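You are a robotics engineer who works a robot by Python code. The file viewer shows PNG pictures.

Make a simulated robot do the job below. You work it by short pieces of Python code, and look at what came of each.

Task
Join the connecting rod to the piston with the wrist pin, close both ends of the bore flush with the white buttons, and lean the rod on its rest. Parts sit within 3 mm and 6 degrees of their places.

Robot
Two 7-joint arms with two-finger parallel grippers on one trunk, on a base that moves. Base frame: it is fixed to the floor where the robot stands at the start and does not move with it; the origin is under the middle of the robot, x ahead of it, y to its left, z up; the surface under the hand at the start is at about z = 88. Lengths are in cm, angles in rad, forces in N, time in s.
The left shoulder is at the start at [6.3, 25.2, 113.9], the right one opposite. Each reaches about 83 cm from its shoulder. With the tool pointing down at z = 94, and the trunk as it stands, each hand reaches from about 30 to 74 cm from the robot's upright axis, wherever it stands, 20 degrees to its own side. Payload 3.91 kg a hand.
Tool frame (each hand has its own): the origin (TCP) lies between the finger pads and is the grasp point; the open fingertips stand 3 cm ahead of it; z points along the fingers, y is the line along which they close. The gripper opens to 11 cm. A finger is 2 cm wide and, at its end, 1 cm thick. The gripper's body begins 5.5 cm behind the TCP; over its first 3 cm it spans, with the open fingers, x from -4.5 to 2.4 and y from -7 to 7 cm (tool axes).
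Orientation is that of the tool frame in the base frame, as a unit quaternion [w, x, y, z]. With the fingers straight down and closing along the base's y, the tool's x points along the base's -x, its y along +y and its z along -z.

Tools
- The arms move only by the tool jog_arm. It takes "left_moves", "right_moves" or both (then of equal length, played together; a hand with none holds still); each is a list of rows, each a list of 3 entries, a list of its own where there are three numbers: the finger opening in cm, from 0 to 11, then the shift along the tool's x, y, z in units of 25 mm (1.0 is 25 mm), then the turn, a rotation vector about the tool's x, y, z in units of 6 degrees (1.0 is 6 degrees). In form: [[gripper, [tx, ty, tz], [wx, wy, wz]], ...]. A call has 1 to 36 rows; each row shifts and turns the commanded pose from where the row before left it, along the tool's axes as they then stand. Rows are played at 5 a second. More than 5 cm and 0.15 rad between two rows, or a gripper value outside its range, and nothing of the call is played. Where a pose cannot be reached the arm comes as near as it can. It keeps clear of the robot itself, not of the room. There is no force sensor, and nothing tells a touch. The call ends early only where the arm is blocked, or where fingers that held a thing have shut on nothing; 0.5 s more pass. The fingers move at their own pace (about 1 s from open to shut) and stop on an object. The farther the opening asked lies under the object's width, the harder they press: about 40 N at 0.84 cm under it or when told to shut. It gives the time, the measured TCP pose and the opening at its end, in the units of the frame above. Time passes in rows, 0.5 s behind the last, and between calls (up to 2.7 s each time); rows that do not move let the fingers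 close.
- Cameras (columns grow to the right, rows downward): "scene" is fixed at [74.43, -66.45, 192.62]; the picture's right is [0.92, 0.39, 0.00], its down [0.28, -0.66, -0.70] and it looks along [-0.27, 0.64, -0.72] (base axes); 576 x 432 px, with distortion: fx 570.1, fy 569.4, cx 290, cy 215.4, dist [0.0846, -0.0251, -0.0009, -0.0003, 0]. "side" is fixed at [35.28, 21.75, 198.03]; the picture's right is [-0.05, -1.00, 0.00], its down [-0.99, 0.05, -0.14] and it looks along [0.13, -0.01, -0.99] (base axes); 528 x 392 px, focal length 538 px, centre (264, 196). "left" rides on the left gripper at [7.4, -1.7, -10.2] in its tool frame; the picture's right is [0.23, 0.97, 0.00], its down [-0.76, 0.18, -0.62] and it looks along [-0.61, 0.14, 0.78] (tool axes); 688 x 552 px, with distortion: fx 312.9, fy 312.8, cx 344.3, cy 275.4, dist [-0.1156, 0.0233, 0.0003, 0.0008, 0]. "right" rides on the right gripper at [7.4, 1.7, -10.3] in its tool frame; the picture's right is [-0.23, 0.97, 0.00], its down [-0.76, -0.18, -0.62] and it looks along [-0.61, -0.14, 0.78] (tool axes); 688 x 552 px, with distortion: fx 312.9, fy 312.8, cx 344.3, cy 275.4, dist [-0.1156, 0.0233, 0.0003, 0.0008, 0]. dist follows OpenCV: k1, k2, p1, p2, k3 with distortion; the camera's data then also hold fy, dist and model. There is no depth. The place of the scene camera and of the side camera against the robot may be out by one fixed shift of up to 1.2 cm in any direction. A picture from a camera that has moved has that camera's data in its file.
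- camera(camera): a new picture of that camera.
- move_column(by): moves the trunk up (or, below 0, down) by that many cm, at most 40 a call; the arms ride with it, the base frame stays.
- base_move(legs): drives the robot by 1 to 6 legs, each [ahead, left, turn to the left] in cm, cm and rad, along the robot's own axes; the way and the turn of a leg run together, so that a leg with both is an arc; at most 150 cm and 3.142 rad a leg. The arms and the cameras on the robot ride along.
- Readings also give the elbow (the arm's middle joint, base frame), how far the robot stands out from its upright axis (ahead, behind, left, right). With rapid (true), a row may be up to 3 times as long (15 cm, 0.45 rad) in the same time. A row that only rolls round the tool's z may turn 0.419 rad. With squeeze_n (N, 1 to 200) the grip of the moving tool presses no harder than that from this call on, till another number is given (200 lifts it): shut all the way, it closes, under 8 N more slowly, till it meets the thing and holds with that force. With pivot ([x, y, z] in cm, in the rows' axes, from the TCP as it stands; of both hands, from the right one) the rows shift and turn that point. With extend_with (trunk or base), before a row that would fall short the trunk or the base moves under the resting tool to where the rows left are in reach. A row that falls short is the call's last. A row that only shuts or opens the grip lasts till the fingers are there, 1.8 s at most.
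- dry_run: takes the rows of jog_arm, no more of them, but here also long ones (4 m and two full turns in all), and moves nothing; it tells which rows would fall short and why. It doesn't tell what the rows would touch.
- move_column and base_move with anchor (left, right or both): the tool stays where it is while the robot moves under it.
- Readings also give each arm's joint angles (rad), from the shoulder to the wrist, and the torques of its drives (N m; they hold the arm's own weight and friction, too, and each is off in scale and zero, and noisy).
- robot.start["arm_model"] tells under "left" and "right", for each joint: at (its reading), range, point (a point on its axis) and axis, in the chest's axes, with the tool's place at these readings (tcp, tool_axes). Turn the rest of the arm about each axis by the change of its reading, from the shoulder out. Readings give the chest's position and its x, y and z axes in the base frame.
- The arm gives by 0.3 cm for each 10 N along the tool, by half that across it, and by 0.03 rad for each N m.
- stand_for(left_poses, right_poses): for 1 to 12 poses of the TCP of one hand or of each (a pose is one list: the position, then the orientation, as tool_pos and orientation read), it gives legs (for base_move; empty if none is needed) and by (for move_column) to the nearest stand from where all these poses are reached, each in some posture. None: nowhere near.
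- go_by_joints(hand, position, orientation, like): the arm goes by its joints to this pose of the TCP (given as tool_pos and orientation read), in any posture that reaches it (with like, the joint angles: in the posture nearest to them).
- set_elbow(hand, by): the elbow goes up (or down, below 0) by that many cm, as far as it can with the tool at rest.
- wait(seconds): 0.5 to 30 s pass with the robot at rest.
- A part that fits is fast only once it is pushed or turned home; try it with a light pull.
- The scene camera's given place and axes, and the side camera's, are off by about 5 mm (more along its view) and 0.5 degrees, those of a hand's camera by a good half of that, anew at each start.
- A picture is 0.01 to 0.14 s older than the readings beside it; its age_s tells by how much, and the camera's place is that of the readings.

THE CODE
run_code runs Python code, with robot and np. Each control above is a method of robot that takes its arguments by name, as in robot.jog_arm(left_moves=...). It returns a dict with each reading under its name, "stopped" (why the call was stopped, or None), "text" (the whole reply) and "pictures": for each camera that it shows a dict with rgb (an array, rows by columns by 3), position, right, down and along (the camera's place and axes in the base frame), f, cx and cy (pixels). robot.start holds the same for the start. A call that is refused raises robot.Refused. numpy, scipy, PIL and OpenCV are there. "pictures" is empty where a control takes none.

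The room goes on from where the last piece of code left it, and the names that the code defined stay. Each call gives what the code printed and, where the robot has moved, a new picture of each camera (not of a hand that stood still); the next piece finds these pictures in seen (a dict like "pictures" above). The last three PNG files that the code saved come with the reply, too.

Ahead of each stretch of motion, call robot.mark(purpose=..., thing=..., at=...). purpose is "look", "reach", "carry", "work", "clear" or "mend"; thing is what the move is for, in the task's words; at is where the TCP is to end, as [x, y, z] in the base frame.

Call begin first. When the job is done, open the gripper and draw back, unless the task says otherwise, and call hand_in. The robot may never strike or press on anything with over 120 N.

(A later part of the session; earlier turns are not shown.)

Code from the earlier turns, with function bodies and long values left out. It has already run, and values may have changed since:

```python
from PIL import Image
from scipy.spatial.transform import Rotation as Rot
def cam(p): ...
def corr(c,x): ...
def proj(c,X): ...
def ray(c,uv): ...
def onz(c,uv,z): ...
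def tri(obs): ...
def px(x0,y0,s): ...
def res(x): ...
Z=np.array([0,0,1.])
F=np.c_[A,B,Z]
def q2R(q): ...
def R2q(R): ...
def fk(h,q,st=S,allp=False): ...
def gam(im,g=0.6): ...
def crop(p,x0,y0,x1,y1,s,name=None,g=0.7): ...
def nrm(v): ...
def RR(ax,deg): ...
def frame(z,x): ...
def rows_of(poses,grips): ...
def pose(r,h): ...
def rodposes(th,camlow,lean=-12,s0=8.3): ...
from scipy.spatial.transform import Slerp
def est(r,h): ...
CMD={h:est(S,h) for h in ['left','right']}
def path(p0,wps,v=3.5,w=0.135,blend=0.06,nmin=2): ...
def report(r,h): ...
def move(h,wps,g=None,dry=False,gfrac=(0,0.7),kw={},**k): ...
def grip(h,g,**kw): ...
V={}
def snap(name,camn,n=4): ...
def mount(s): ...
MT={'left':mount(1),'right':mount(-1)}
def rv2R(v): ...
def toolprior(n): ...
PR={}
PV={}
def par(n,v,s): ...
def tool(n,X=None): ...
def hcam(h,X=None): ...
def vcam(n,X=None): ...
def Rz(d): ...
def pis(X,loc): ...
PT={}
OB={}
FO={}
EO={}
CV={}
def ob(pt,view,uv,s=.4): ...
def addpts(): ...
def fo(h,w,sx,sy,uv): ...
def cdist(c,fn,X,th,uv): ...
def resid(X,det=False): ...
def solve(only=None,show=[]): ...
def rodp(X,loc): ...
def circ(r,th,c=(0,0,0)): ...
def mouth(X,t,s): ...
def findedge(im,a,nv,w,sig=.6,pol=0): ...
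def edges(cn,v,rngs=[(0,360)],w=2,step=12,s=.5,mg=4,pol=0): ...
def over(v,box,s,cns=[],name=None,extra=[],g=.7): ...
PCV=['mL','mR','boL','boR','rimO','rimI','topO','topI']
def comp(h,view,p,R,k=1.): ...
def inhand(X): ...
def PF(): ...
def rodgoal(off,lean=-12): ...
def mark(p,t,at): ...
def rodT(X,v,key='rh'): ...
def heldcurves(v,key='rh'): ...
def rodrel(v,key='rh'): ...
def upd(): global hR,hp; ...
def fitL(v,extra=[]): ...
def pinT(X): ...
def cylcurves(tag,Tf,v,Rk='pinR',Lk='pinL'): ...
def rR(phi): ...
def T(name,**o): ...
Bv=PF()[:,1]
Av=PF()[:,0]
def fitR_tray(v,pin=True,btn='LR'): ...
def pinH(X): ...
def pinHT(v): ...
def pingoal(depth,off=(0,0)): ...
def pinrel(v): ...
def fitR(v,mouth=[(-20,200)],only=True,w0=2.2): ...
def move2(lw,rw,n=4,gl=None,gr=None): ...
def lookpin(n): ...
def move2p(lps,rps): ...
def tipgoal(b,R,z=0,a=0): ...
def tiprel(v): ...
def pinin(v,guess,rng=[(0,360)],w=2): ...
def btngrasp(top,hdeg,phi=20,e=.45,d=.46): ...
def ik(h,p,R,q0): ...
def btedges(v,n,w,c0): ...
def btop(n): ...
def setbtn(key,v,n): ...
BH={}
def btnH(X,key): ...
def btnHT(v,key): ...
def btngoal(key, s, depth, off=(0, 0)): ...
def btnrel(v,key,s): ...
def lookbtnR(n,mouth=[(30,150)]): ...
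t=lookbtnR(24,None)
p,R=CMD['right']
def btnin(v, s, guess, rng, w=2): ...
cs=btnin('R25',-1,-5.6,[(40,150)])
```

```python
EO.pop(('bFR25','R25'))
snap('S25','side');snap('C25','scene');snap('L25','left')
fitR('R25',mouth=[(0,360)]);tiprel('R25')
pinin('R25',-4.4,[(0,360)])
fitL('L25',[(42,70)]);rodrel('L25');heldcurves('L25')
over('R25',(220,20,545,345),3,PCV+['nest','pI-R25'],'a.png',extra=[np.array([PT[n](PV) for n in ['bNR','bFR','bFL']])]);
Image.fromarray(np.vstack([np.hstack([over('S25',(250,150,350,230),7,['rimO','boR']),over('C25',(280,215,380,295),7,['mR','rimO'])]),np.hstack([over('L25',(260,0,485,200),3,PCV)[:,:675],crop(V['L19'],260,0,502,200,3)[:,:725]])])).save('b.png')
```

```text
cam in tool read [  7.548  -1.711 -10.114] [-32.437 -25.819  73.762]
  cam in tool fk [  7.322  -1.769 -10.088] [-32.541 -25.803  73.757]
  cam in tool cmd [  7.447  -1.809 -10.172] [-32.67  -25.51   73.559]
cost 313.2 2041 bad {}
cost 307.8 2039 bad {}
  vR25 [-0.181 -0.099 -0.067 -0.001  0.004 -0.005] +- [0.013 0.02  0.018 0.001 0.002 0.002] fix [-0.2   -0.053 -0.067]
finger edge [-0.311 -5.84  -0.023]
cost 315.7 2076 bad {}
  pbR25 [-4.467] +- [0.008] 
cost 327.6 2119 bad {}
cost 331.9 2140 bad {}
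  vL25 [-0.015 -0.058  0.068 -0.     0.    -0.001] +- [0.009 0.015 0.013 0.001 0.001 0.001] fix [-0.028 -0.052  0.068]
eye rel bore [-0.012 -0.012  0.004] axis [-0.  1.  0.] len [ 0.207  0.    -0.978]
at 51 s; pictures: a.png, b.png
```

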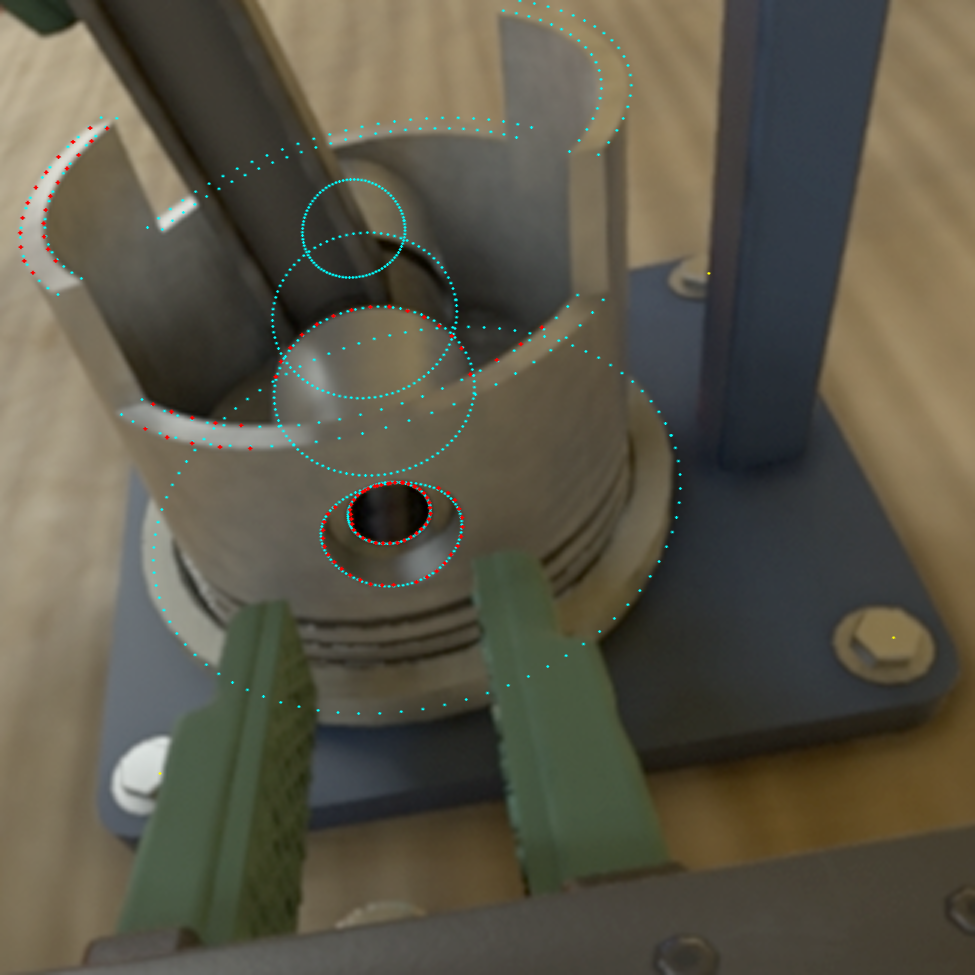

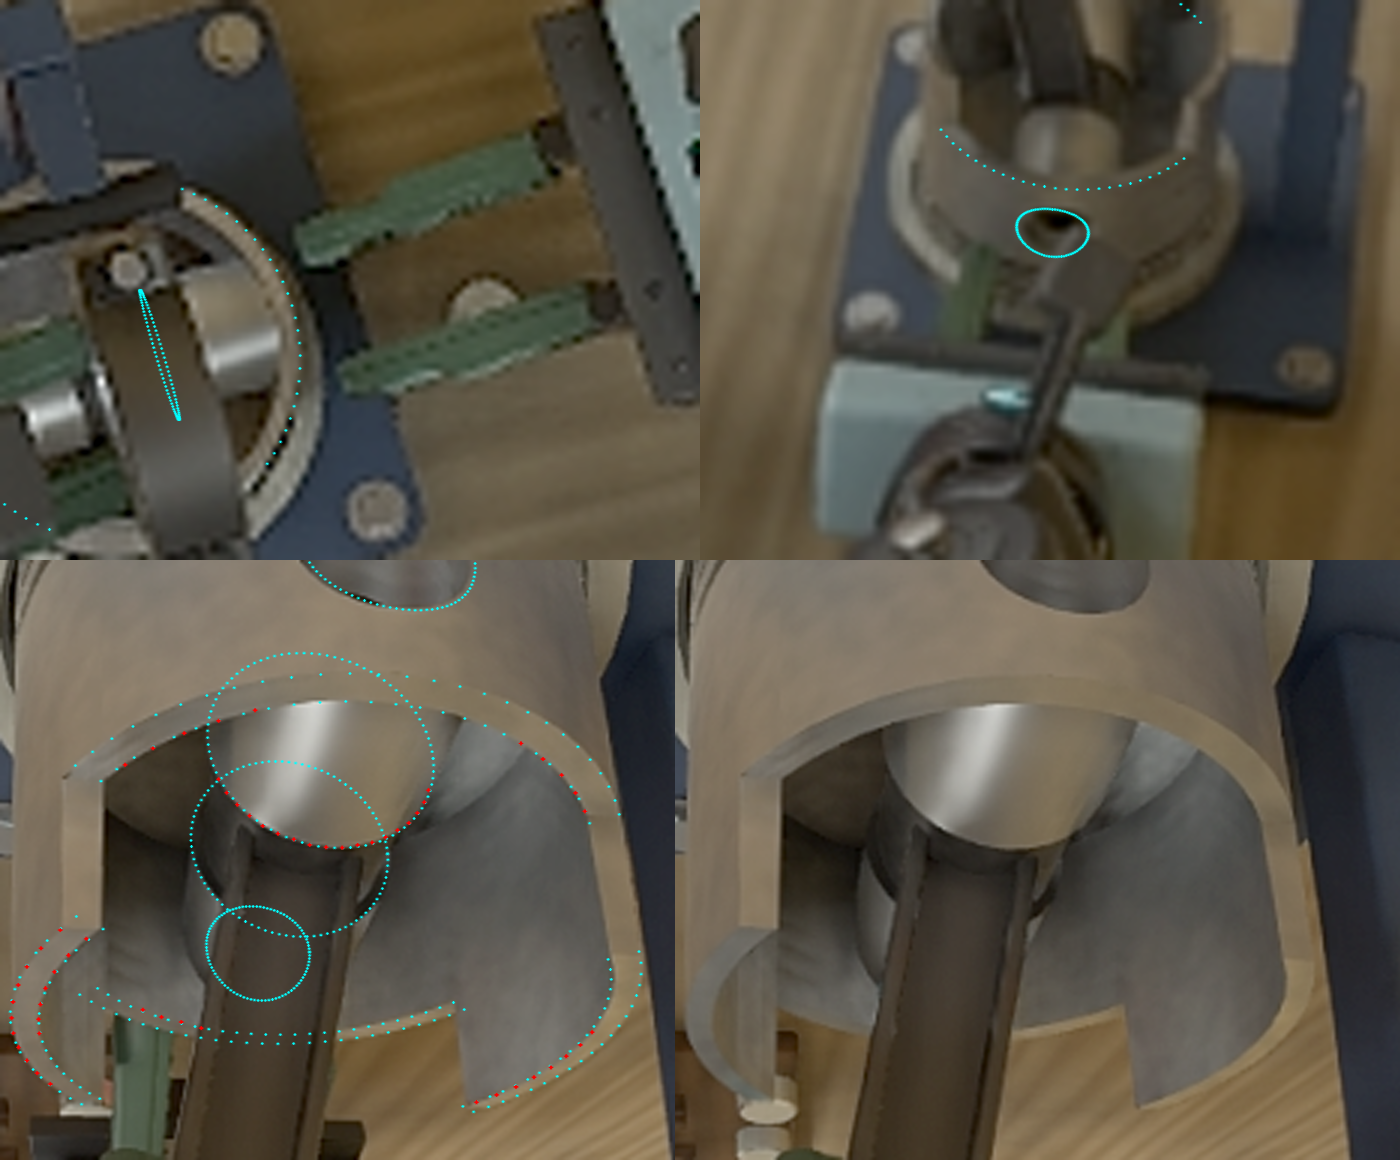

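```python
import copy
PV0=copy.deepcopy(PV);EO0=dict(EO);OB0=dict(OB)
CV['nest']=lambda X,t:pis(PV0,circ(X['nest'][0],t,(0,0,X['nest'][1])))
for k in list(EO):
    if k[1] not in('R25','L25') or k[0].startswith('pI'): del EO[k]
OB.clear();FO.clear()
r25=px(220,20,3)
ob('bFR','R25',r25(884,645),.4);ob('bNR','R25',r25(151,776),.8)
par('wR',.8,.1)
for n in ['bFR','bNR','bFL','bNL']: CV['w'+n]=lambda X,t,n=n:circ(X['wR'][0],t)@F.T+PT[n](X)
edges('mL','L25',[(20,160)],w=2.5,step=10);edges('nest','L25',[(170,200)],w=2,step=6);edges('topI','R25',[(-34,34)],w=3,step=6,mg=3);edges('rimI','R25',[(50,85)],w=3,step=6,mg=3)
solve(only=['pis','vR25','vL25'],show=['pis','vR25','vL25']);print('moved',(PV['pis']-PV0['pis'])[:3]@F,(PV['pis']-PV0['pis'])[3])
tiprel('R25');rodrel('L25')
s25=px(250,150,7)
print(onz(vcam('S25'),[s25(453,310),s25(485,280),s25(516,298),s25(489,316)],89.2)@F)
print(onz(vcam('R25'),[r25(390,902)],89.2)@F)
over('R25',(220,20,545,345),3,PCV+['nest'],'a.png');
fb=onz(vcam('S25'),[s25(489,318)],89.25)[0]
for hd in [180,200,225]:
    g=btngrasp(fb,hd,15,.3,.36);p,R=CMD['right']
    ps=[CMD['right'],(p-Bv*2+Z,R),(g[0]+Z*4,g[1]),g,(g[0]+Z*4,g[1]),tipgoal(-8,rR(15),.3),tipgoal(-5,rR(15),.3)]
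    print(hd,robot.dry_run(right_moves=rows_of(ps,[4]*9))['text'][:300])
```

```text
cost 61.7 472 bad {('rimI', 'R25'): 1.7}
  pis [47.965 20.156 93.006 14.855] +- [0.017 0.028 0.032 0.095] fix [51.381  8.178 93.006]
  vR25 [-0.022 -0.027 -0.037  0.001 -0.001  0.   ] +- [0.018 0.025 0.032 0.001 0.001 0.001] fix [-0.028 -0.021 -0.037]
  vL25 [ 0.032  0.038  0.052 -0.     0.002  0.   ] +- [0.019 0.03  0.033 0.001 0.001 0.001] fix [0.04  0.03  0.052]
moved [ 0.072  0.084 -0.019] 1.1152333060230504
finger edge [-0.227 -5.892  0.027]
eye rel bore [-0.027 -0.011  0.004] axis [-0.001  1.     0.   ] len [ 0.206  0.    -0.979]
[[50.547 -1.956 89.2  ]
 [51.119 -3.114 89.2  ]
 [50.354 -3.818 89.2  ]
 [50.077 -2.906 89.2  ]]
[[50.263 -1.653 89.2  ]]
180 every row is in reach
200 every row is in reach
225 every row is in reach
at 51 s; pictures: scene, side, a.png
```

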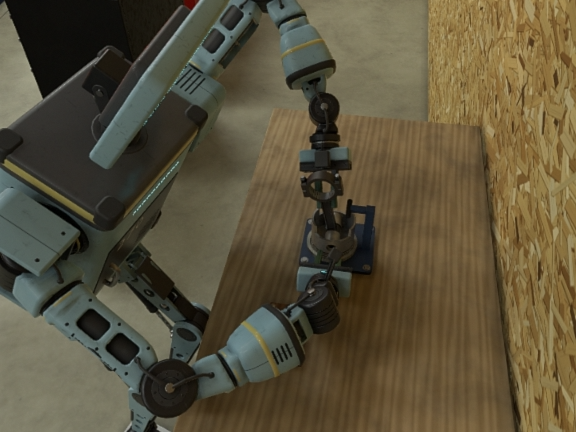

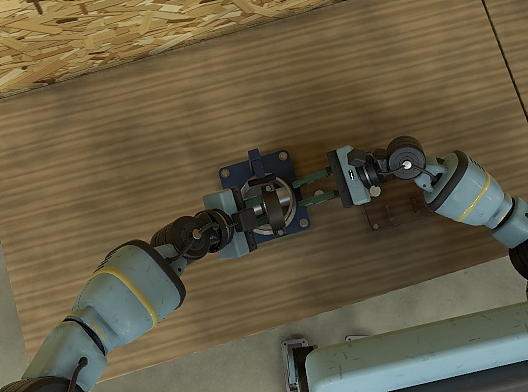

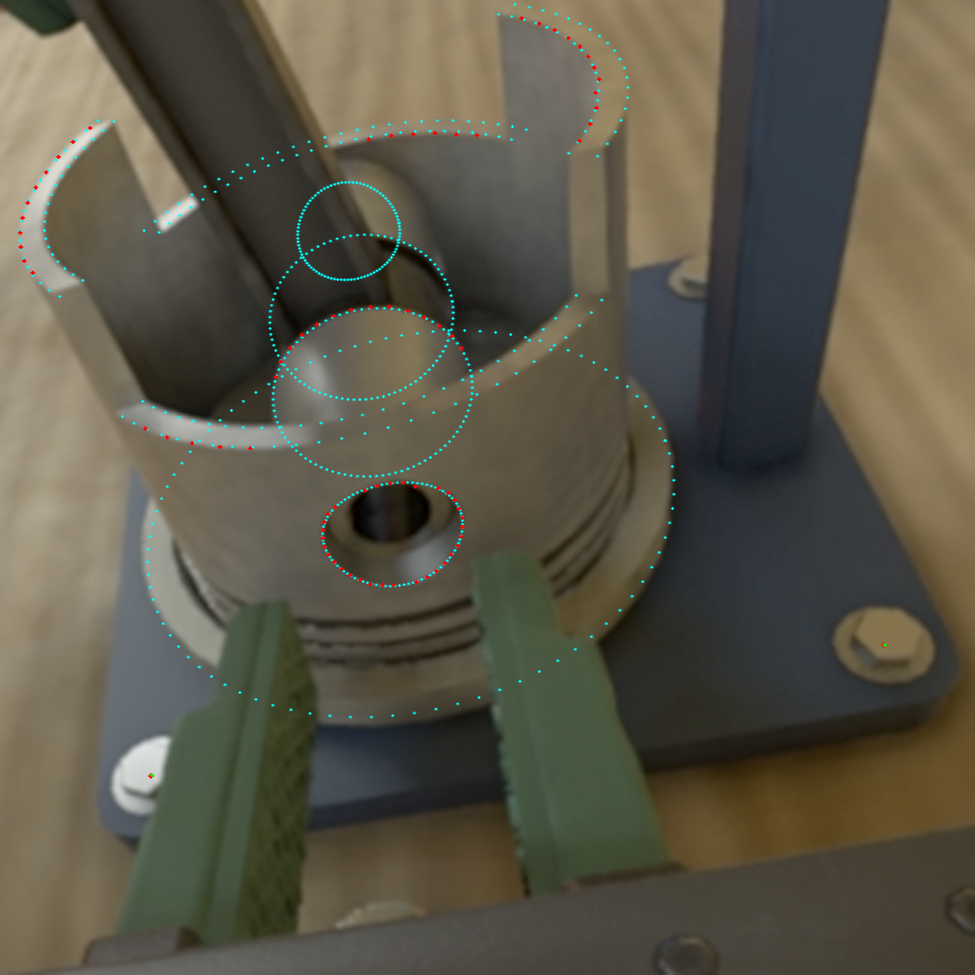

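```python
fb=F@[50.1,-2.85,89.25]
g=btngrasp(fb,195,15,.3,.36);p,R=CMD['right']
sl=Slerp([0,1],Rot.from_matrix([R,g[1]]));e=(g[0]+Z*2.2,g[1])
wps=[(p-Bv*2.5+Z*.3,sl(.1).as_matrix()),(e[0]-Bv*2.5+Z*.6,sl(.65).as_matrix()),e]
pts=np.array([[x,y,z] for x in(-4.5,2.4) for y in(-6.3,6.3) for z in(-5.5,-11)])
for q,Rq in path(CMD['right'],wps,v=2.5):
    bb=(pts@Rq.T+q)@F;print((q+Rq@[0,0,3])@F,bb[bb[:,1].argmax()],(q+Rq@MT['right'][0])@F)
mark('mend','white button',g[0])
r=move('right',wps,g=3.4,v=2.5)
snap('R26','right');snap('S26','side');snap('C26','scene')
par('pbtF',fb-Z*.1,.5)
CV['btF']=lambda X,t:circ(X['btn'][0],t,(0,0,-X['btn'][1]))@F.T+X['pbtF']
CV['bbF']=lambda X,t:circ(X['btn'][0],t,(0,0,-X['btn'][2]))@F.T+X['pbtF']
over('R26',(230,0,688,330),3,['btF','bbF','nest','wbNR','wbFR']+PCV,'a.png');
```

```text
[51.138  1.903 92.142] [57.462 -5.225 97.329] [ 52.879  -7.997 103.641]
[51.082  1.434 92.143] [57.464 -5.409 97.633] [ 52.797  -8.187 103.881]
[50.97   0.546 92.14 ] [57.422 -5.703 98.224] [ 52.591  -8.504 104.336]
[50.789 -0.483 92.121] [57.224 -5.796 99.055] [ 52.164  -8.658 104.949]
[50.588 -1.095 92.087] [56.861 -5.43  99.804] [ 51.597  -8.385 105.47 ]
[50.39  -1.497 92.046] [ 56.358  -4.831 100.47 ] [ 50.918  -7.909 105.899]
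[50.213 -1.865 92.007] [ 55.74   -4.188 101.049] [ 50.153  -7.418 106.235]
[50.062 -2.241 91.974] [ 55.018  -3.564 101.534] [ 49.317  -6.969 106.478]
[49.939 -2.628 91.951] [ 54.204  -2.976 101.92 ] [ 48.424  -6.581 106.626]
[49.844 -3.023 91.939] [ 53.309  -2.438 102.203] [ 47.486  -6.261 106.678]
[49.776 -3.418 91.94 ] [ 52.347  -1.958 102.379] [ 46.518  -6.015 106.634]
[49.743 -3.774 91.942] [ 51.339  -1.513 102.432] [ 45.541  -5.815 106.484]
[49.763 -3.984 91.908] [ 50.32   -1.006 102.326] [ 44.59   -5.562 106.192]
[49.851 -3.961 91.808] [ 49.324  -0.366 102.03 ] [ 43.695  -5.177 105.733]
[49.99  -3.773 91.67 ] [ 48.351   0.331 101.578] [ 42.858  -4.735 105.142]
[50.157 -3.527 91.536] [ 47.396   0.97  101.015] [ 42.071  -4.346 104.468]
[50.341 -3.261 91.424] [ 53.299   1.938 101.243] [ 41.338  -4.052 103.736]
[50.538 -2.979 91.334] [ 52.26    3.002 101.002] [ 40.671  -3.855 102.96 ]
[50.674 -2.78  91.288] [ 51.547   3.655 100.776] [ 40.268  -3.777 102.424]
[50.743 -2.678 91.268] [ 51.186   3.963 100.643] [ 40.081  -3.753 102.152]
right stopped None t 55.3 w 3.2 chest [4.56, 0.1, 114.62]
 cmd(fix) [49.993 -2.879 94.166] read-cmd [ 0.076 -0.005 -0.086] fk-cmd [ 0.129 -0.012 -0.075] rot deg [-0.142 -0.056 -0.163] [-0.173  0.035 -0.157]
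 q [2.037, 0.044, -1.609, 1.539, -1.792, 1.395, -2.122] tau [16.67, 0.15, 9.02, 0.03, -0.13, -0.13, -0.01] elbow [39.77, -23.58, 113.81]
  cam in tool read [  7.23    1.827 -10.342] [-27.364 -34.407  98.828]
  cam in tool fk [  7.298   1.849 -10.332] [-27.452 -34.474  98.822]
  cam in tool cmd [  7.182   1.852 -10.231] [-27.22  -34.616  98.867]
at 55 s; pictures: scene, right, side, a.png
```

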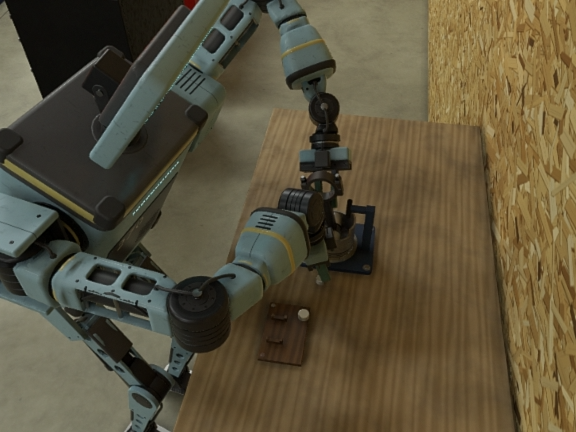

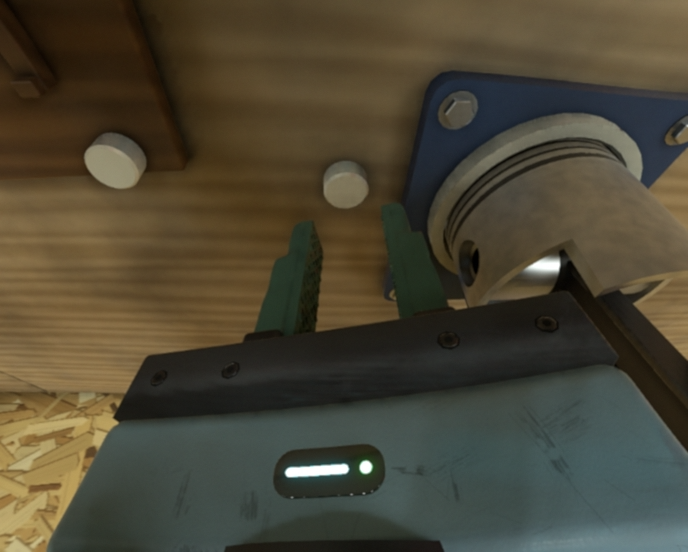

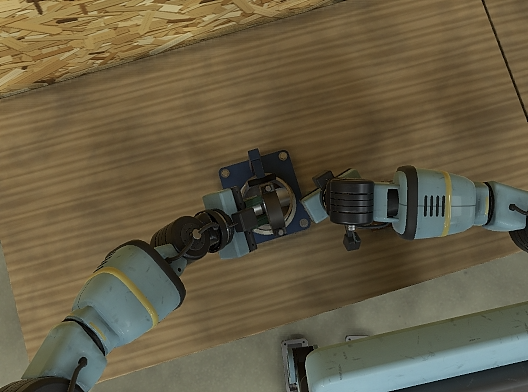

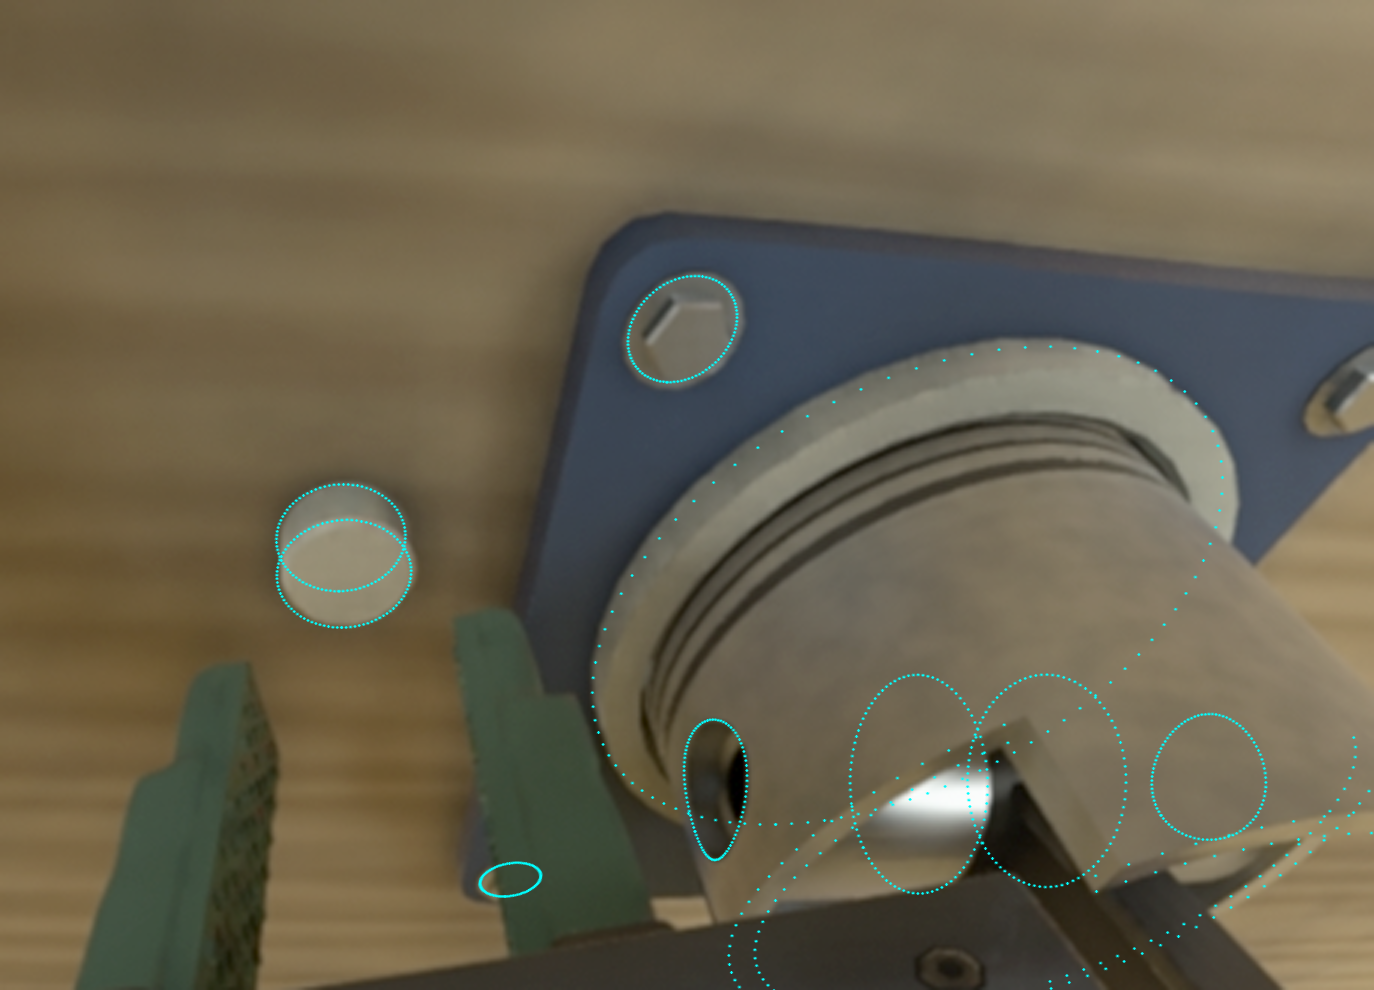

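```python
tab=PV['rod'][2]-PV['rW'][0];print('table',tab)
r26=px(230,0,3)
ob('bNR','R26',r26(683,330),.5)
par('vR26',np.zeros(6),np.r_[[.06]*3,[.0012]*3])
def away(v,n):
    d=(PV['pbt'+n]-vcam(v)['t'])@F;return np.degrees(np.arctan2(d[1],d[0]))
PR['pbtF'][0][2]=tab+.07+PV['btn'][2];PR['pbtF'][1][2]=.06
for w in [2.2,1.2]:
    for n in 'LF': btedges('R26',n,w,away('R26',n))
    edges('mR','R26',w=w,step=15);edges('btF','R25',[(70,110)],w=w,step=8)
    solve(only=['pbtF','vR26','pis','vR25','vL25'],show=['pbtF','vR26','pis'])
print(btop('F'),'bottom',btop('F')[2]-1.19)
g=btngrasp(btop('F'),195,15,.33,.34)
r=move('right',[comp('right','R26',*g)],v=1)
snap('R27','right');par('vR27',np.zeros(6),np.r_[[.06]*3,[.0012]*3])
for w in [2.5,1.2]:
    btedges('R27','L',w,away('R27','L'));c0=away('R27','F')
    edges('btF','R27',[(c0-45,c0+46)],w=w,step=10);edges('bbF','R27',[(c0+120,c0+241)],w=w,step=10)
    edges('mR','R27',w=w,step=15)
    solve(only=['pbtF','vR26','vR27'],show=['pbtF','vR27'])
def cornerrel(v,n,hd):
    tt,Rt=tool(v);H=Rz(PV['fix'][3]+hd);x=(tt+Rt@[1,0,3]-btop(n))@H;print('corner rel top (e, side, z)',x,Rt.T@Z);return x,H
cornerrel('R27','F',195)
over('R27',(250,120,530,330),4,['btF','bbF','mR'],'a.png');
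```

```text
table 88.10082586583528
cost 79.2 560 bad {('rimI', 'R25'): 1.7}
  pbtF [49.323  9.169 89.167] +- [0.026 0.017 0.034] fix [50.089 -2.817 89.167]
  vR26 [ 0.006 -0.033  0.065 -0.002 -0.     0.   ] +- [0.013 0.014 0.016 0.001 0.001 0.001] fix [-0.002 -0.033  0.065]
  pis [47.969 20.149 93.051 14.891] +- [0.014 0.019 0.022 0.092] fix [51.384  8.17  93.051]
cost 78.1 564 bad {('rimI', 'R25'): 1.7}
  pbtF [49.316  9.163 89.178] +- [0.026 0.016 0.034] fix [50.081 -2.822 89.178]
  vR26 [ 0.007 -0.035  0.064 -0.002 -0.     0.001] +- [0.013 0.014 0.016 0.001 0.001 0.001] fix [-0.001 -0.035  0.064]
  pis [47.97  20.147 93.052 14.889] +- [0.014 0.019 0.022 0.092] fix [51.384  8.168 93.052]
[49.316  9.163 89.283] bottom 88.09318039902395
right stopped None t 56.6 w 3.2 chest [4.57, 0.1, 114.62]
 cmd(fix) [49.821 -2.868 91.988] read-cmd [ 0.154 -0.023  0.002] fk-cmd [ 0.111  0.169 -0.017] rot deg [-0.357  0.119 -0.409] [-0.285  0.232 -0.209]
 q [2.005, 0.04, -1.635, 1.538, -1.822, 1.367, -2.112] tau [16.59, -1.02, 8.94, -0.22, -0.14, -0.11, -0.03] elbow [39.86, -23.53, 112.46]
  cam in tool read [  7.364   2.007 -10.306] [-27.397 -34.333  98.699]
  cam in tool fk [  7.378   1.859 -10.31 ] [-27.337 -34.576  98.79 ]
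  cam in tool cmd [  7.177   2.058 -10.283] [-26.854 -34.63   98.874]
cost 85.5 617 bad {('rimI', 'R25'): 1.7}
  pbtF [49.32   9.164 89.168] +- [0.021 0.012 0.027] fix [50.085 -2.822 89.168]
  vR27 [ 0.076 -0.048  0.064 -0.001 -0.    -0.   ] +- [0.009 0.009 0.009 0.001 0.001 0.001] fix [ 0.063 -0.065  0.064]
cost 85.1 633 bad {('rimI', 'R25'): 1.7}
  pbtF [49.323  9.165 89.17 ] +- [0.021 0.012 0.026] fix [50.087 -2.821 89.17 ]
  vR27 [ 0.082 -0.048  0.068 -0.001 -0.     0.   ] +- [0.008 0.009 0.009 0.001 0.001 0.001] fix [ 0.069 -0.066  0.068]
corner rel top (e, side, z) [ 0.271 -0.042 -0.362] [-0.256 -0.001 -0.967]
at 57 s; pictures: scene, right, side, a.png
```

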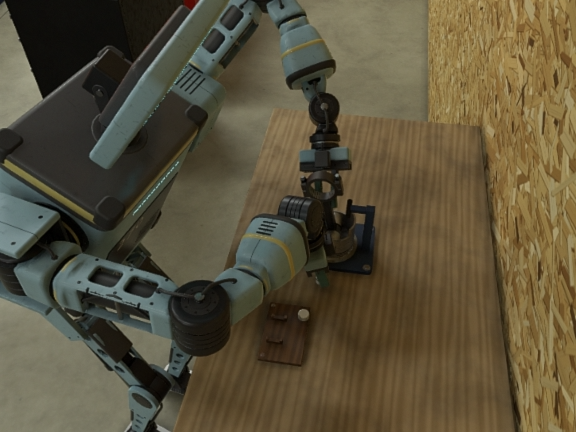

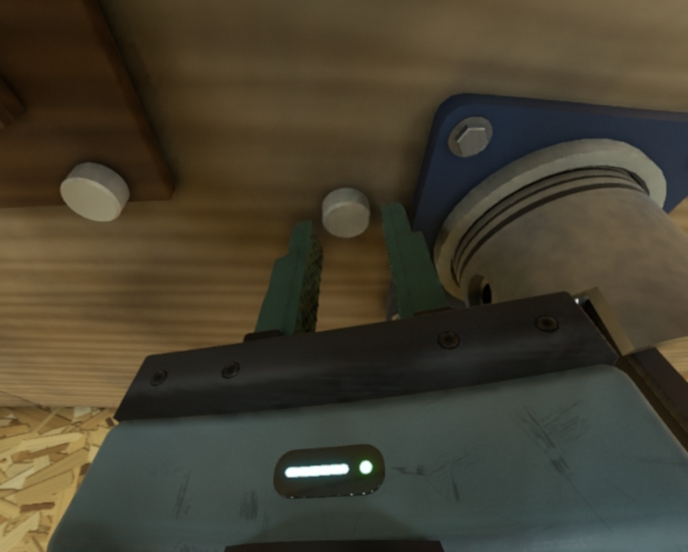

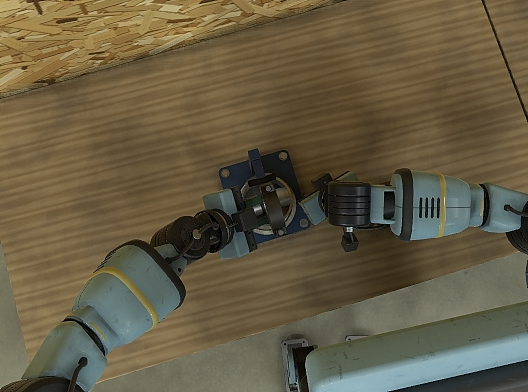

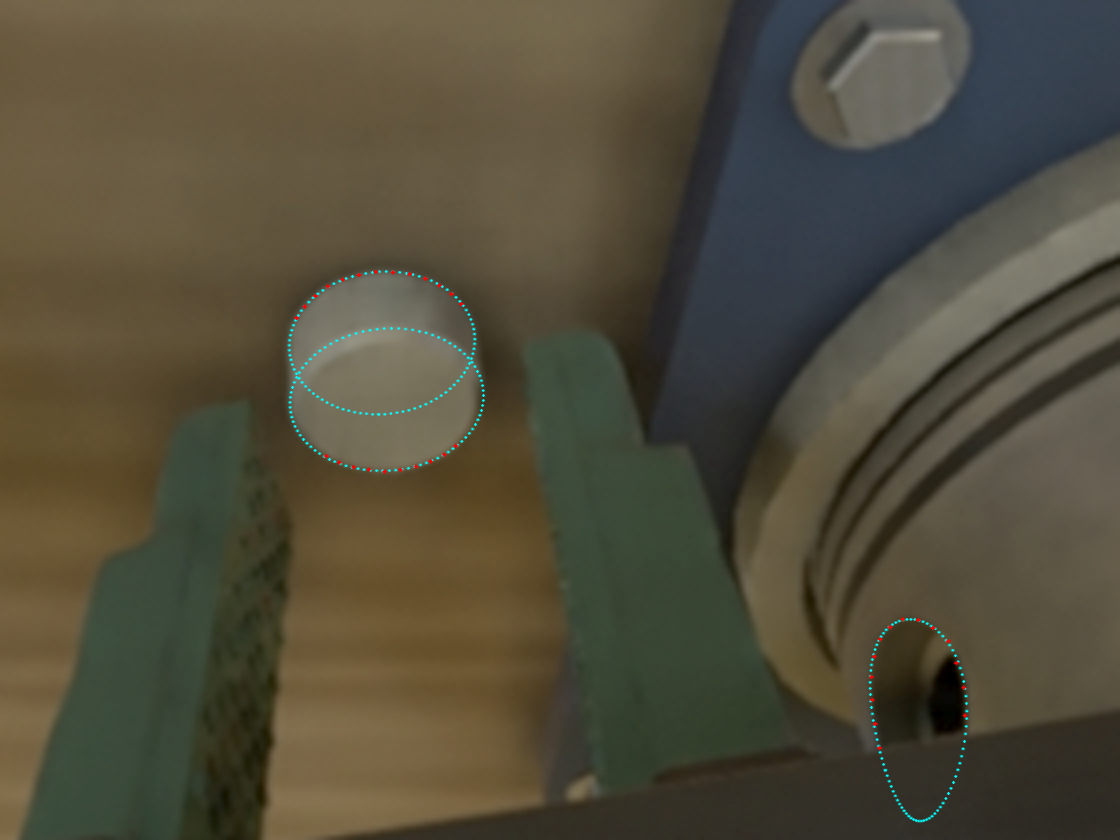

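```python
r=grip('right',0,squeeze_n=24)
snap('R28','right')
PV.pop('bhR');setbtn('bhR','R27','F')
cs=cylcurves('b',btnHT('R28','bhR'),'R28','bnR','bnL')
edges('bO+R28','R28',[(25,160)],w=1.5,step=10);edges('bO-R28','R28',[(240,310)],w=1.5,step=10,mg=2)
solve(only=['bhR'],show=['bhR'])
over('R28',(290,160,410,270),8,['bO+R28','bO-R28'],'a.png');
```

```text
right stopped None t 57.6 w 2.18 chest [4.57, 0.1, 114.62]
 cmd(fix) [49.821 -2.868 91.988] read-cmd [ 0.108 -0.043 -0.038] fk-cmd [ 0.121  0.098 -0.041] rot deg [-0.352 -0.222 -0.42 ] [-0.22  -0.237 -0.28 ]
 q [2.005, 0.044, -1.637, 1.546, -1.831, 1.363, -2.105] tau [16.9, -0.93, 8.98, -0.17, -0.2, -0.04, 0.01] elbow [39.54, -23.67, 112.6]
  cam in tool read [  7.344   1.967 -10.258] [-27.593 -34.356  98.801]
  cam in tool fk [  7.378   1.876 -10.275] [-27.417 -34.486  98.848]
  cam in tool cmd [  7.275   2.025 -10.164] [-27.286 -34.957  98.883]
cost 87.5 645 bad {('rimI', 'R25'): 1.7}
  bhR [-0.072  0.    -0.018 -0.    -0.001  0.   ] +- [0.02  0.013 0.03  0.008 0.019 0.008] fix [-0.07   0.017 -0.018]
at 58 s; pictures: scene, right, side, a.png
```

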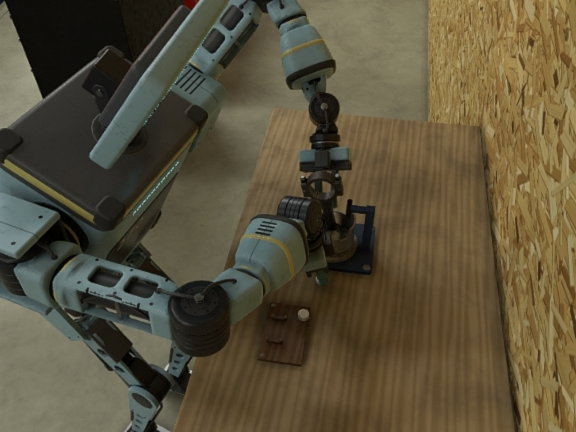

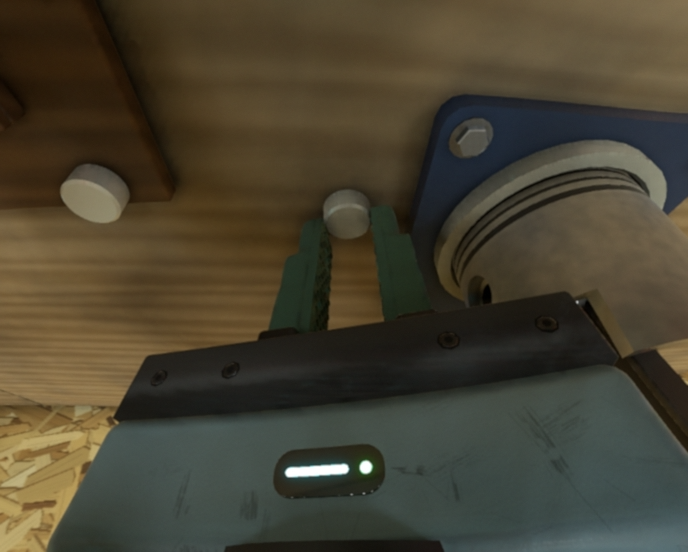

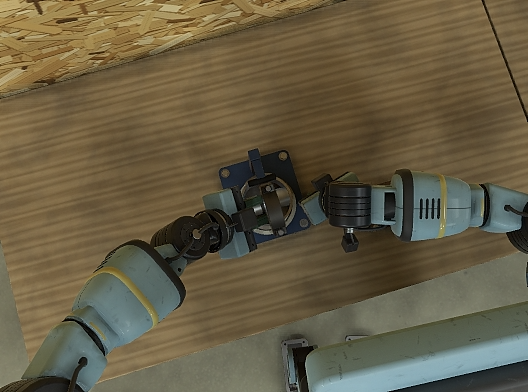

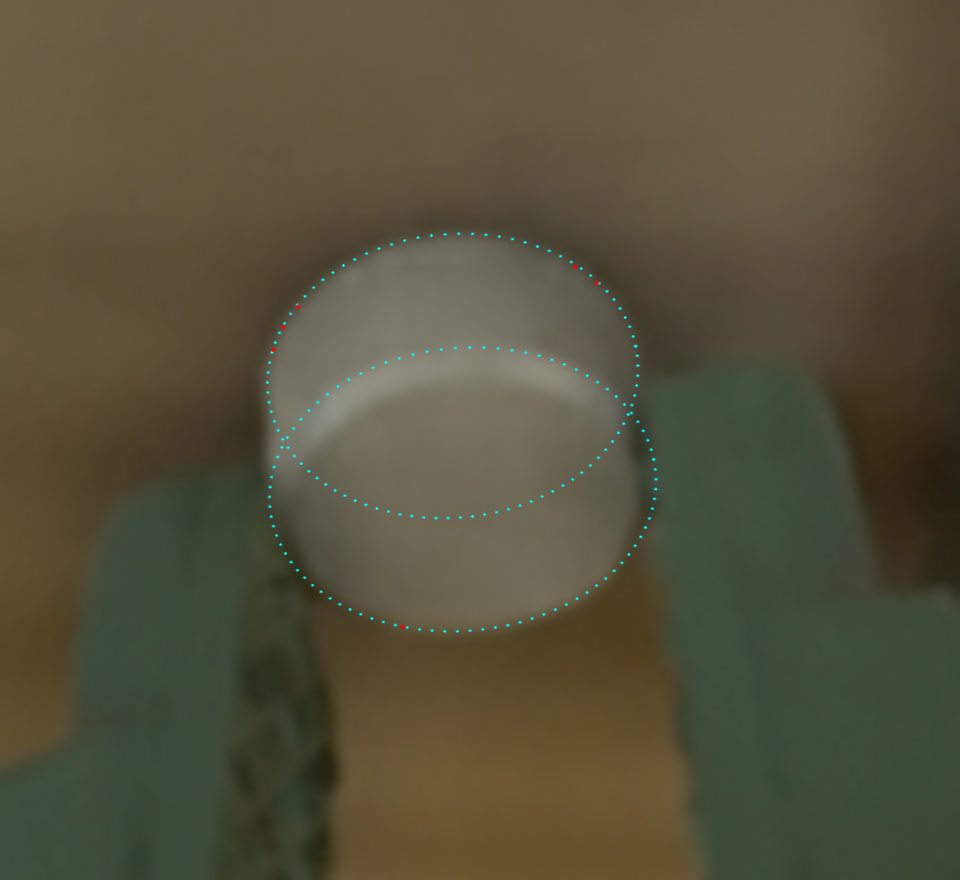

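```python
EO.pop(('bO+R28','R28'));EO.pop(('bO-R28','R28'),None)
par('vR28',np.zeros(6),np.r_[[.06]*3,[.0012]*3])
for w in [2.5,1.2]:
    btedges('R28','L',w,away('R28','L'));c0=away('R28','F')
    edges('btF','R28',[(c0-35,c0+36)],w=w,step=10);edges('bbF','R28',[(c0+150,c0+211)],w=w,step=10);edges('mR','R28',w=w,step=15)
    solve(only=['vR28'],show=['vR28'])
cornerrel('R28','F',195)
PV.pop('bhR');setbtn('bhR','R28','F')
edges('bO+R28','R28',[(25,160)],w=1.5,step=10);edges('bO-R28','R28',[(240,310)],w=1.5,step=10,mg=2)
solve(only=['bhR'],show=['bhR'])
def PF(): return Rz(PV['pis'][3])
Av,Bv=PF()[:,0],PF()[:,1]
e=comp('right','R22',*btngoal('bhR',1,-0.9),.8);p,R=CMD['right']
sl=Slerp([0,1],Rot.from_matrix([R,e[1]]))
wps=[(p+Z*2.2,R),(p+Z*3.2-Bv*2.3,sl(.35).as_matrix()),(e[0]-Bv*1.8+Z*.7,sl(.9).as_matrix()),e]
for q,Rq in path(CMD['right'],wps,v=2.2,blend=.04):
    bb=(pts@Rq.T+q)@F;print((q+Rq@BH['bhR'][0])@F,bb[bb[:,1].argmax()],bb[bb[:,2].argmin()])
mark('mend','white button',btngoal('bhR',1,0.7)[0])
r=move('right',wps,v=2.2,blend=.04)
t=lookbtnR(29,[(-10,190)])
```

```text
cost 103.1 686 bad {('rimI', 'R25'): 1.7}
  vR28 [ 0.025 -0.047  0.071 -0.001  0.     0.002] +- [0.008 0.011 0.009 0.001 0.001 0.001] fix [ 0.013 -0.052  0.071]
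cost 100.6 692 bad {('rimI', 'R25'): 1.7}
  vR28 [ 0.027 -0.048  0.07  -0.001  0.     0.002] +- [0.008 0.01  0.009 0.001 0.001 0.001] fix [ 0.015 -0.053  0.07 ]
corner rel top (e, side, z) [ 0.322 -0.029 -0.407] [-0.262 -0.002 -0.965]
cost 98.8 713 bad {('rimI', 'R25'): 1.7}
  bhR [-0.019  0.001 -0.007 -0.     0.003  0.   ] +- [0.014 0.011 0.026 0.008 0.014 0.008] fix [-0.018  0.005 -0.007]
[49.952 -2.82  88.645] [50.991  3.951 98.494] [47.85  -9.945 96.649]
[49.937 -2.831 89.247] [51.053  3.9   99.115] [47.839 -9.974 97.236]
[49.88  -2.872 90.245] [ 51.293   3.704 100.18 ] [ 47.798 -10.085  98.176]
[49.694 -3.002 90.96 ] [ 52.088   3.01  101.062] [ 47.648 -10.444  98.686]
[49.464 -3.159 91.227] [ 53.119   2.004 101.421] [ 47.426 -10.893  98.663]
[49.251 -3.306 91.474] [ 47.237   0.982 101.313] [ 47.172 -11.321  98.594]
[49.065 -3.441 91.751] [ 48.212   0.346 101.958] [ 53.758 -12.374  98.24 ]
[48.915 -3.553 92.05 ] [ 49.204  -0.38  102.495] [ 53.346 -13.23   97.586]
[48.84  -3.524 92.304] [ 50.229  -1.068 102.854] [ 52.871 -13.859  96.872]
[48.879 -3.228 92.442] [ 51.31   -1.578 102.96 ] [ 52.381 -14.123  96.043]
[48.993 -2.812 92.536] [ 52.388  -2.044 102.887] [ 51.845 -14.159  95.187]
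[49.15  -2.393 92.641] [ 53.414  -2.568 102.692] [ 51.241 -14.078  94.376]
[49.345 -1.99  92.76 ] [ 54.371  -3.152 102.385] [ 50.58  -13.891  93.629]
[49.579 -1.605 92.888] [ 55.244  -3.782 101.967] [ 49.875 -13.598  92.957]
[49.851 -1.243 93.022] [ 56.021  -4.444 101.444] [ 49.143 -13.202  92.369]
[50.158 -0.907 93.157] [ 56.692  -5.124 100.824] [ 48.399 -12.705  91.873]
[50.497 -0.591 93.285] [ 57.247  -5.798 100.11 ] [ 47.656 -12.104  91.472]
[50.839 -0.18  93.365] [57.652 -6.335 99.277] [ 46.905 -11.292  91.135]
[51.122  0.594 93.305] [57.845 -6.45  98.248] [ 46.102 -10.005  90.776]
[51.283  1.276 93.196] [57.862 -6.319 97.471] [45.553 -8.923 90.536]
[51.363  1.63  93.133] [57.844 -6.228 97.069] [57.881 -8.069 90.419]
right stopped None t 61.9 w 2.18 chest [4.5, 0.11, 114.83]
 cmd(fix) [51.438 -1.711 93.293] read-cmd [ 0.106 -0.112 -0.153] fk-cmd [ 0.045  0.036 -0.1  ] rot deg [-0.047  0.055  0.142] [-0.071  0.1    0.169]
 q [1.478, 0.239, -1.166, 1.309, -0.981, 0.96, -1.269] tau [17.54, -2.54, 8.17, 4.28, 0.86, -0.28, -0.08] elbow [35.08, -30.13, 97.52]
  cam in tool read [  7.438   1.673 -10.146] [-27.262 -34.599  98.843]
  cam in tool fk [  7.345   1.719 -10.28 ] [-27.278 -34.538  98.826]
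  cam in tool cmd [  7.268   1.805 -10.205] [-27.193 -34.764  98.795]
cost 123.2 782 bad {('rimI', 'R25'): 1.7}
cost 116.8 787 bad {('rimI', 'R25'): 1.7}
  vR29 [ 0.025 -0.026  0.01   0.     0.001 -0.   ] +- [0.013 0.022 0.017 0.001 0.001 0.001] fix [ 0.018 -0.031  0.01 ]
button nose [-0.079 -6.011 -0.058] depth -0.97 axis [-0.005  1.    -0.002]
finger edge [-0.075 -6.784  0.283]
at 62 s; pictures: scene, right, side, a.png
```

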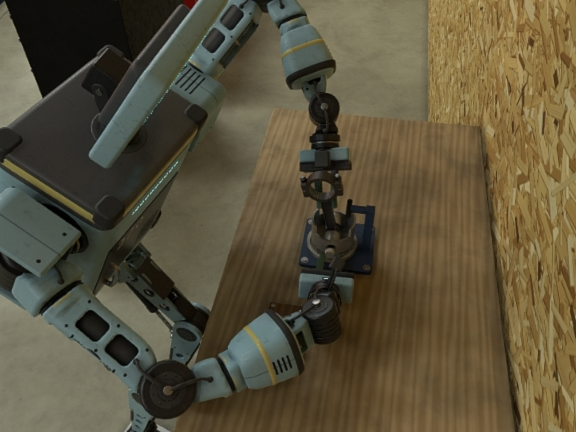

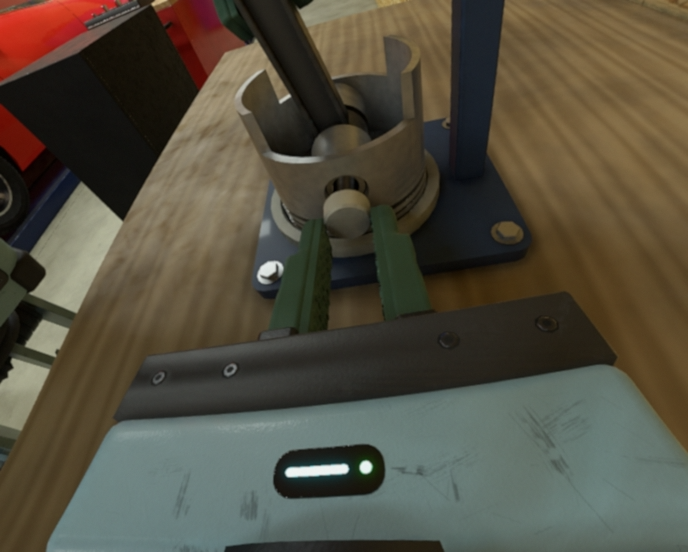

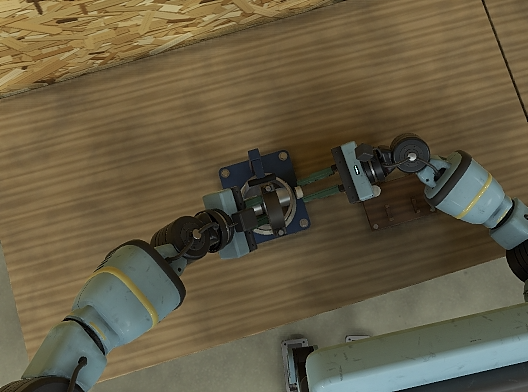

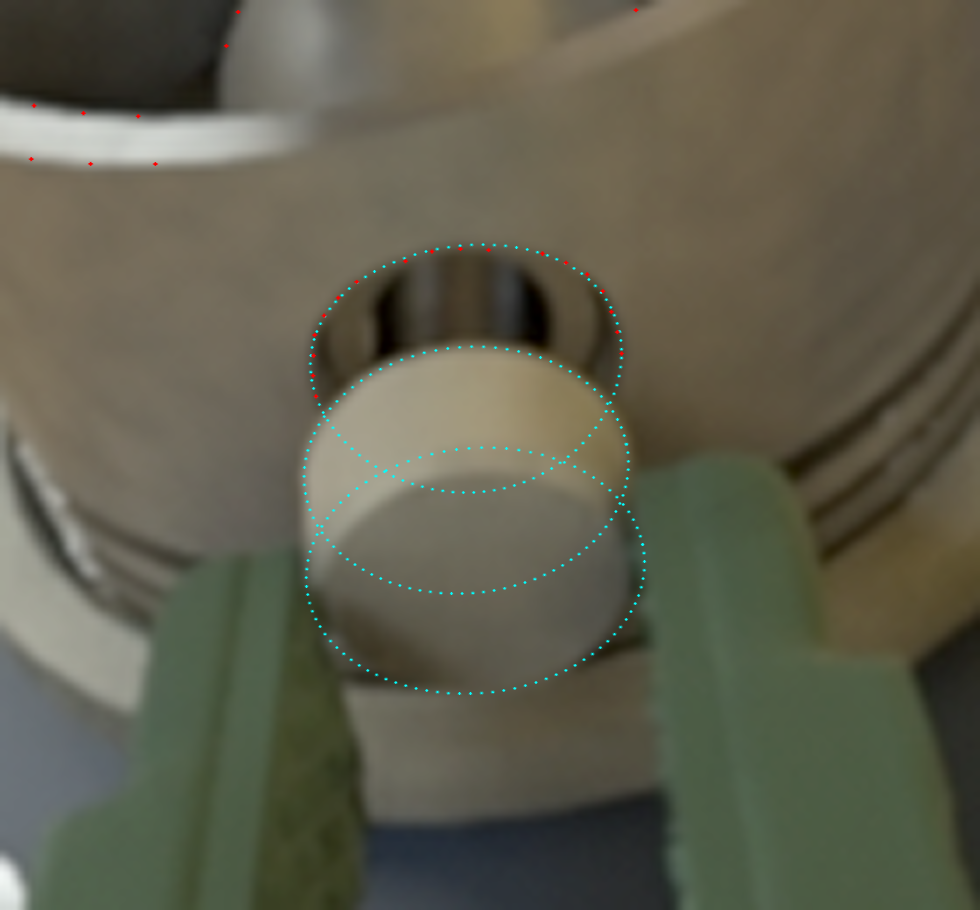

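```python
edges('bO+R29','R29',[(25,160)],w=1.3,step=10);edges('bO-R29','R29',[(240,310)],w=1.3,step=10,mg=2)
solve(only=['bhR'],show=['bhR']);t=btnrel('R29','bhR',1)
p,R=CMD['right']
r=move('right',[(p+Bv*.8-Av*t[0]*.8-Z*t[2]*.7,R)],v=.5)
t=lookbtnR(30,None)
report(r,'left')
snap('L30','left');fitL('L30',[(42,70)]);rodrel('L30')
over('R30',(220,20,545,345),3,PCV+['nest','wbNR','wbFR'],'b.png');
```

```text
cost 119.3 808 bad {('rimI', 'R25'): 1.7}
  bhR [-0.015  0.004 -0.002  0.     0.001 -0.   ] +- [0.012 0.008 0.025 0.008 0.012 0.008] fix [-0.013  0.007 -0.002]
button nose [-0.076 -6.006 -0.057] depth -0.96 axis [-0.005  1.    -0.004]
right stopped None t 63.0 w 2.18 chest [4.5, 0.11, 114.83]
 cmd(fix) [51.483 -0.91  93.332] read-cmd [ 0.16   0.04  -0.062] fk-cmd [ 0.12   0.139 -0.086] rot deg [-0.273  0.08   0.138] [-0.093  0.058  0.186]
 q [1.482, 0.218, -1.171, 1.297, -0.988, 0.951, -1.264] tau [17.93, -2.3, 7.7, 4.45, 0.67, -0.23, 0.02] elbow [35.39, -29.83, 97.84]
  cam in tool read [  7.415   1.718 -10.269] [-27.181 -34.47   98.776]
  cam in tool fk [  7.442   1.753 -10.349] [-27.36  -34.578  98.8  ]
  cam in tool cmd [  7.412   1.912 -10.177] [-27.301 -34.81   98.721]
cost 125.1 852 bad {('rimI', 'R25'): 1.7}
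cost 131.6 864 bad {('rimI', 'R25'): 1.7}
  vR30 [ 0.021 -0.062 -0.047 -0.     0.001 -0.   ] +- [0.019 0.024 0.018 0.001 0.001 0.001] fix [ 0.005 -0.065 -0.047]
button nose [ 0.053 -5.141 -0.005] depth -0.1 axis [-0.006  1.    -0.007]
finger edge [ 0.054 -5.918  0.336]
left stopped None t 63.0 w 2.19 chest [4.5, 0.11, 114.83]
 cmd(fix) [ 49.233   9.987 102.795] read-cmd [-0.045 -0.023  0.085] fk-cmd [-0.032  0.189  0.018] rot deg [-0.035  0.141  0.275] [-0.016  0.212  0.4  ]
 q [0.024, 2.379, 0.162, 2.204, 0.117, 0.309, 1.346] tau [12.7, 6.46, 8.58, -3.72, 0.41, 0.13, 0.06] elbow [19.34, 47.62, 134.99]
  cam in tool read [  7.542  -1.732 -10.109] [-32.545 -25.74   73.765]
  cam in tool fk [  7.355  -1.706 -10.003] [-32.524 -25.842  73.873]
  cam in tool cmd [  7.447  -1.813 -10.159] [-32.657 -25.563  73.517]
cost 156.3 906 bad {('rimI', 'R25'): 1.7, ('topI', 'L30'): 2.8}
cost 142.7 928 bad {('rimI', 'R25'): 1.7}
  vL30 [ 0.064  0.031  0.077 -0.001  0.001  0.   ] +- [0.009 0.015 0.012 0.001 0.001 0.001] fix [0.069 0.015 0.077]
eye rel bore [-0.043 -0.027 -0.007] axis [ 0.019  1.    -0.001] len [ 0.205 -0.005 -0.979]
at 63 s; pictures: scene, right, side, a.png, b.png
```

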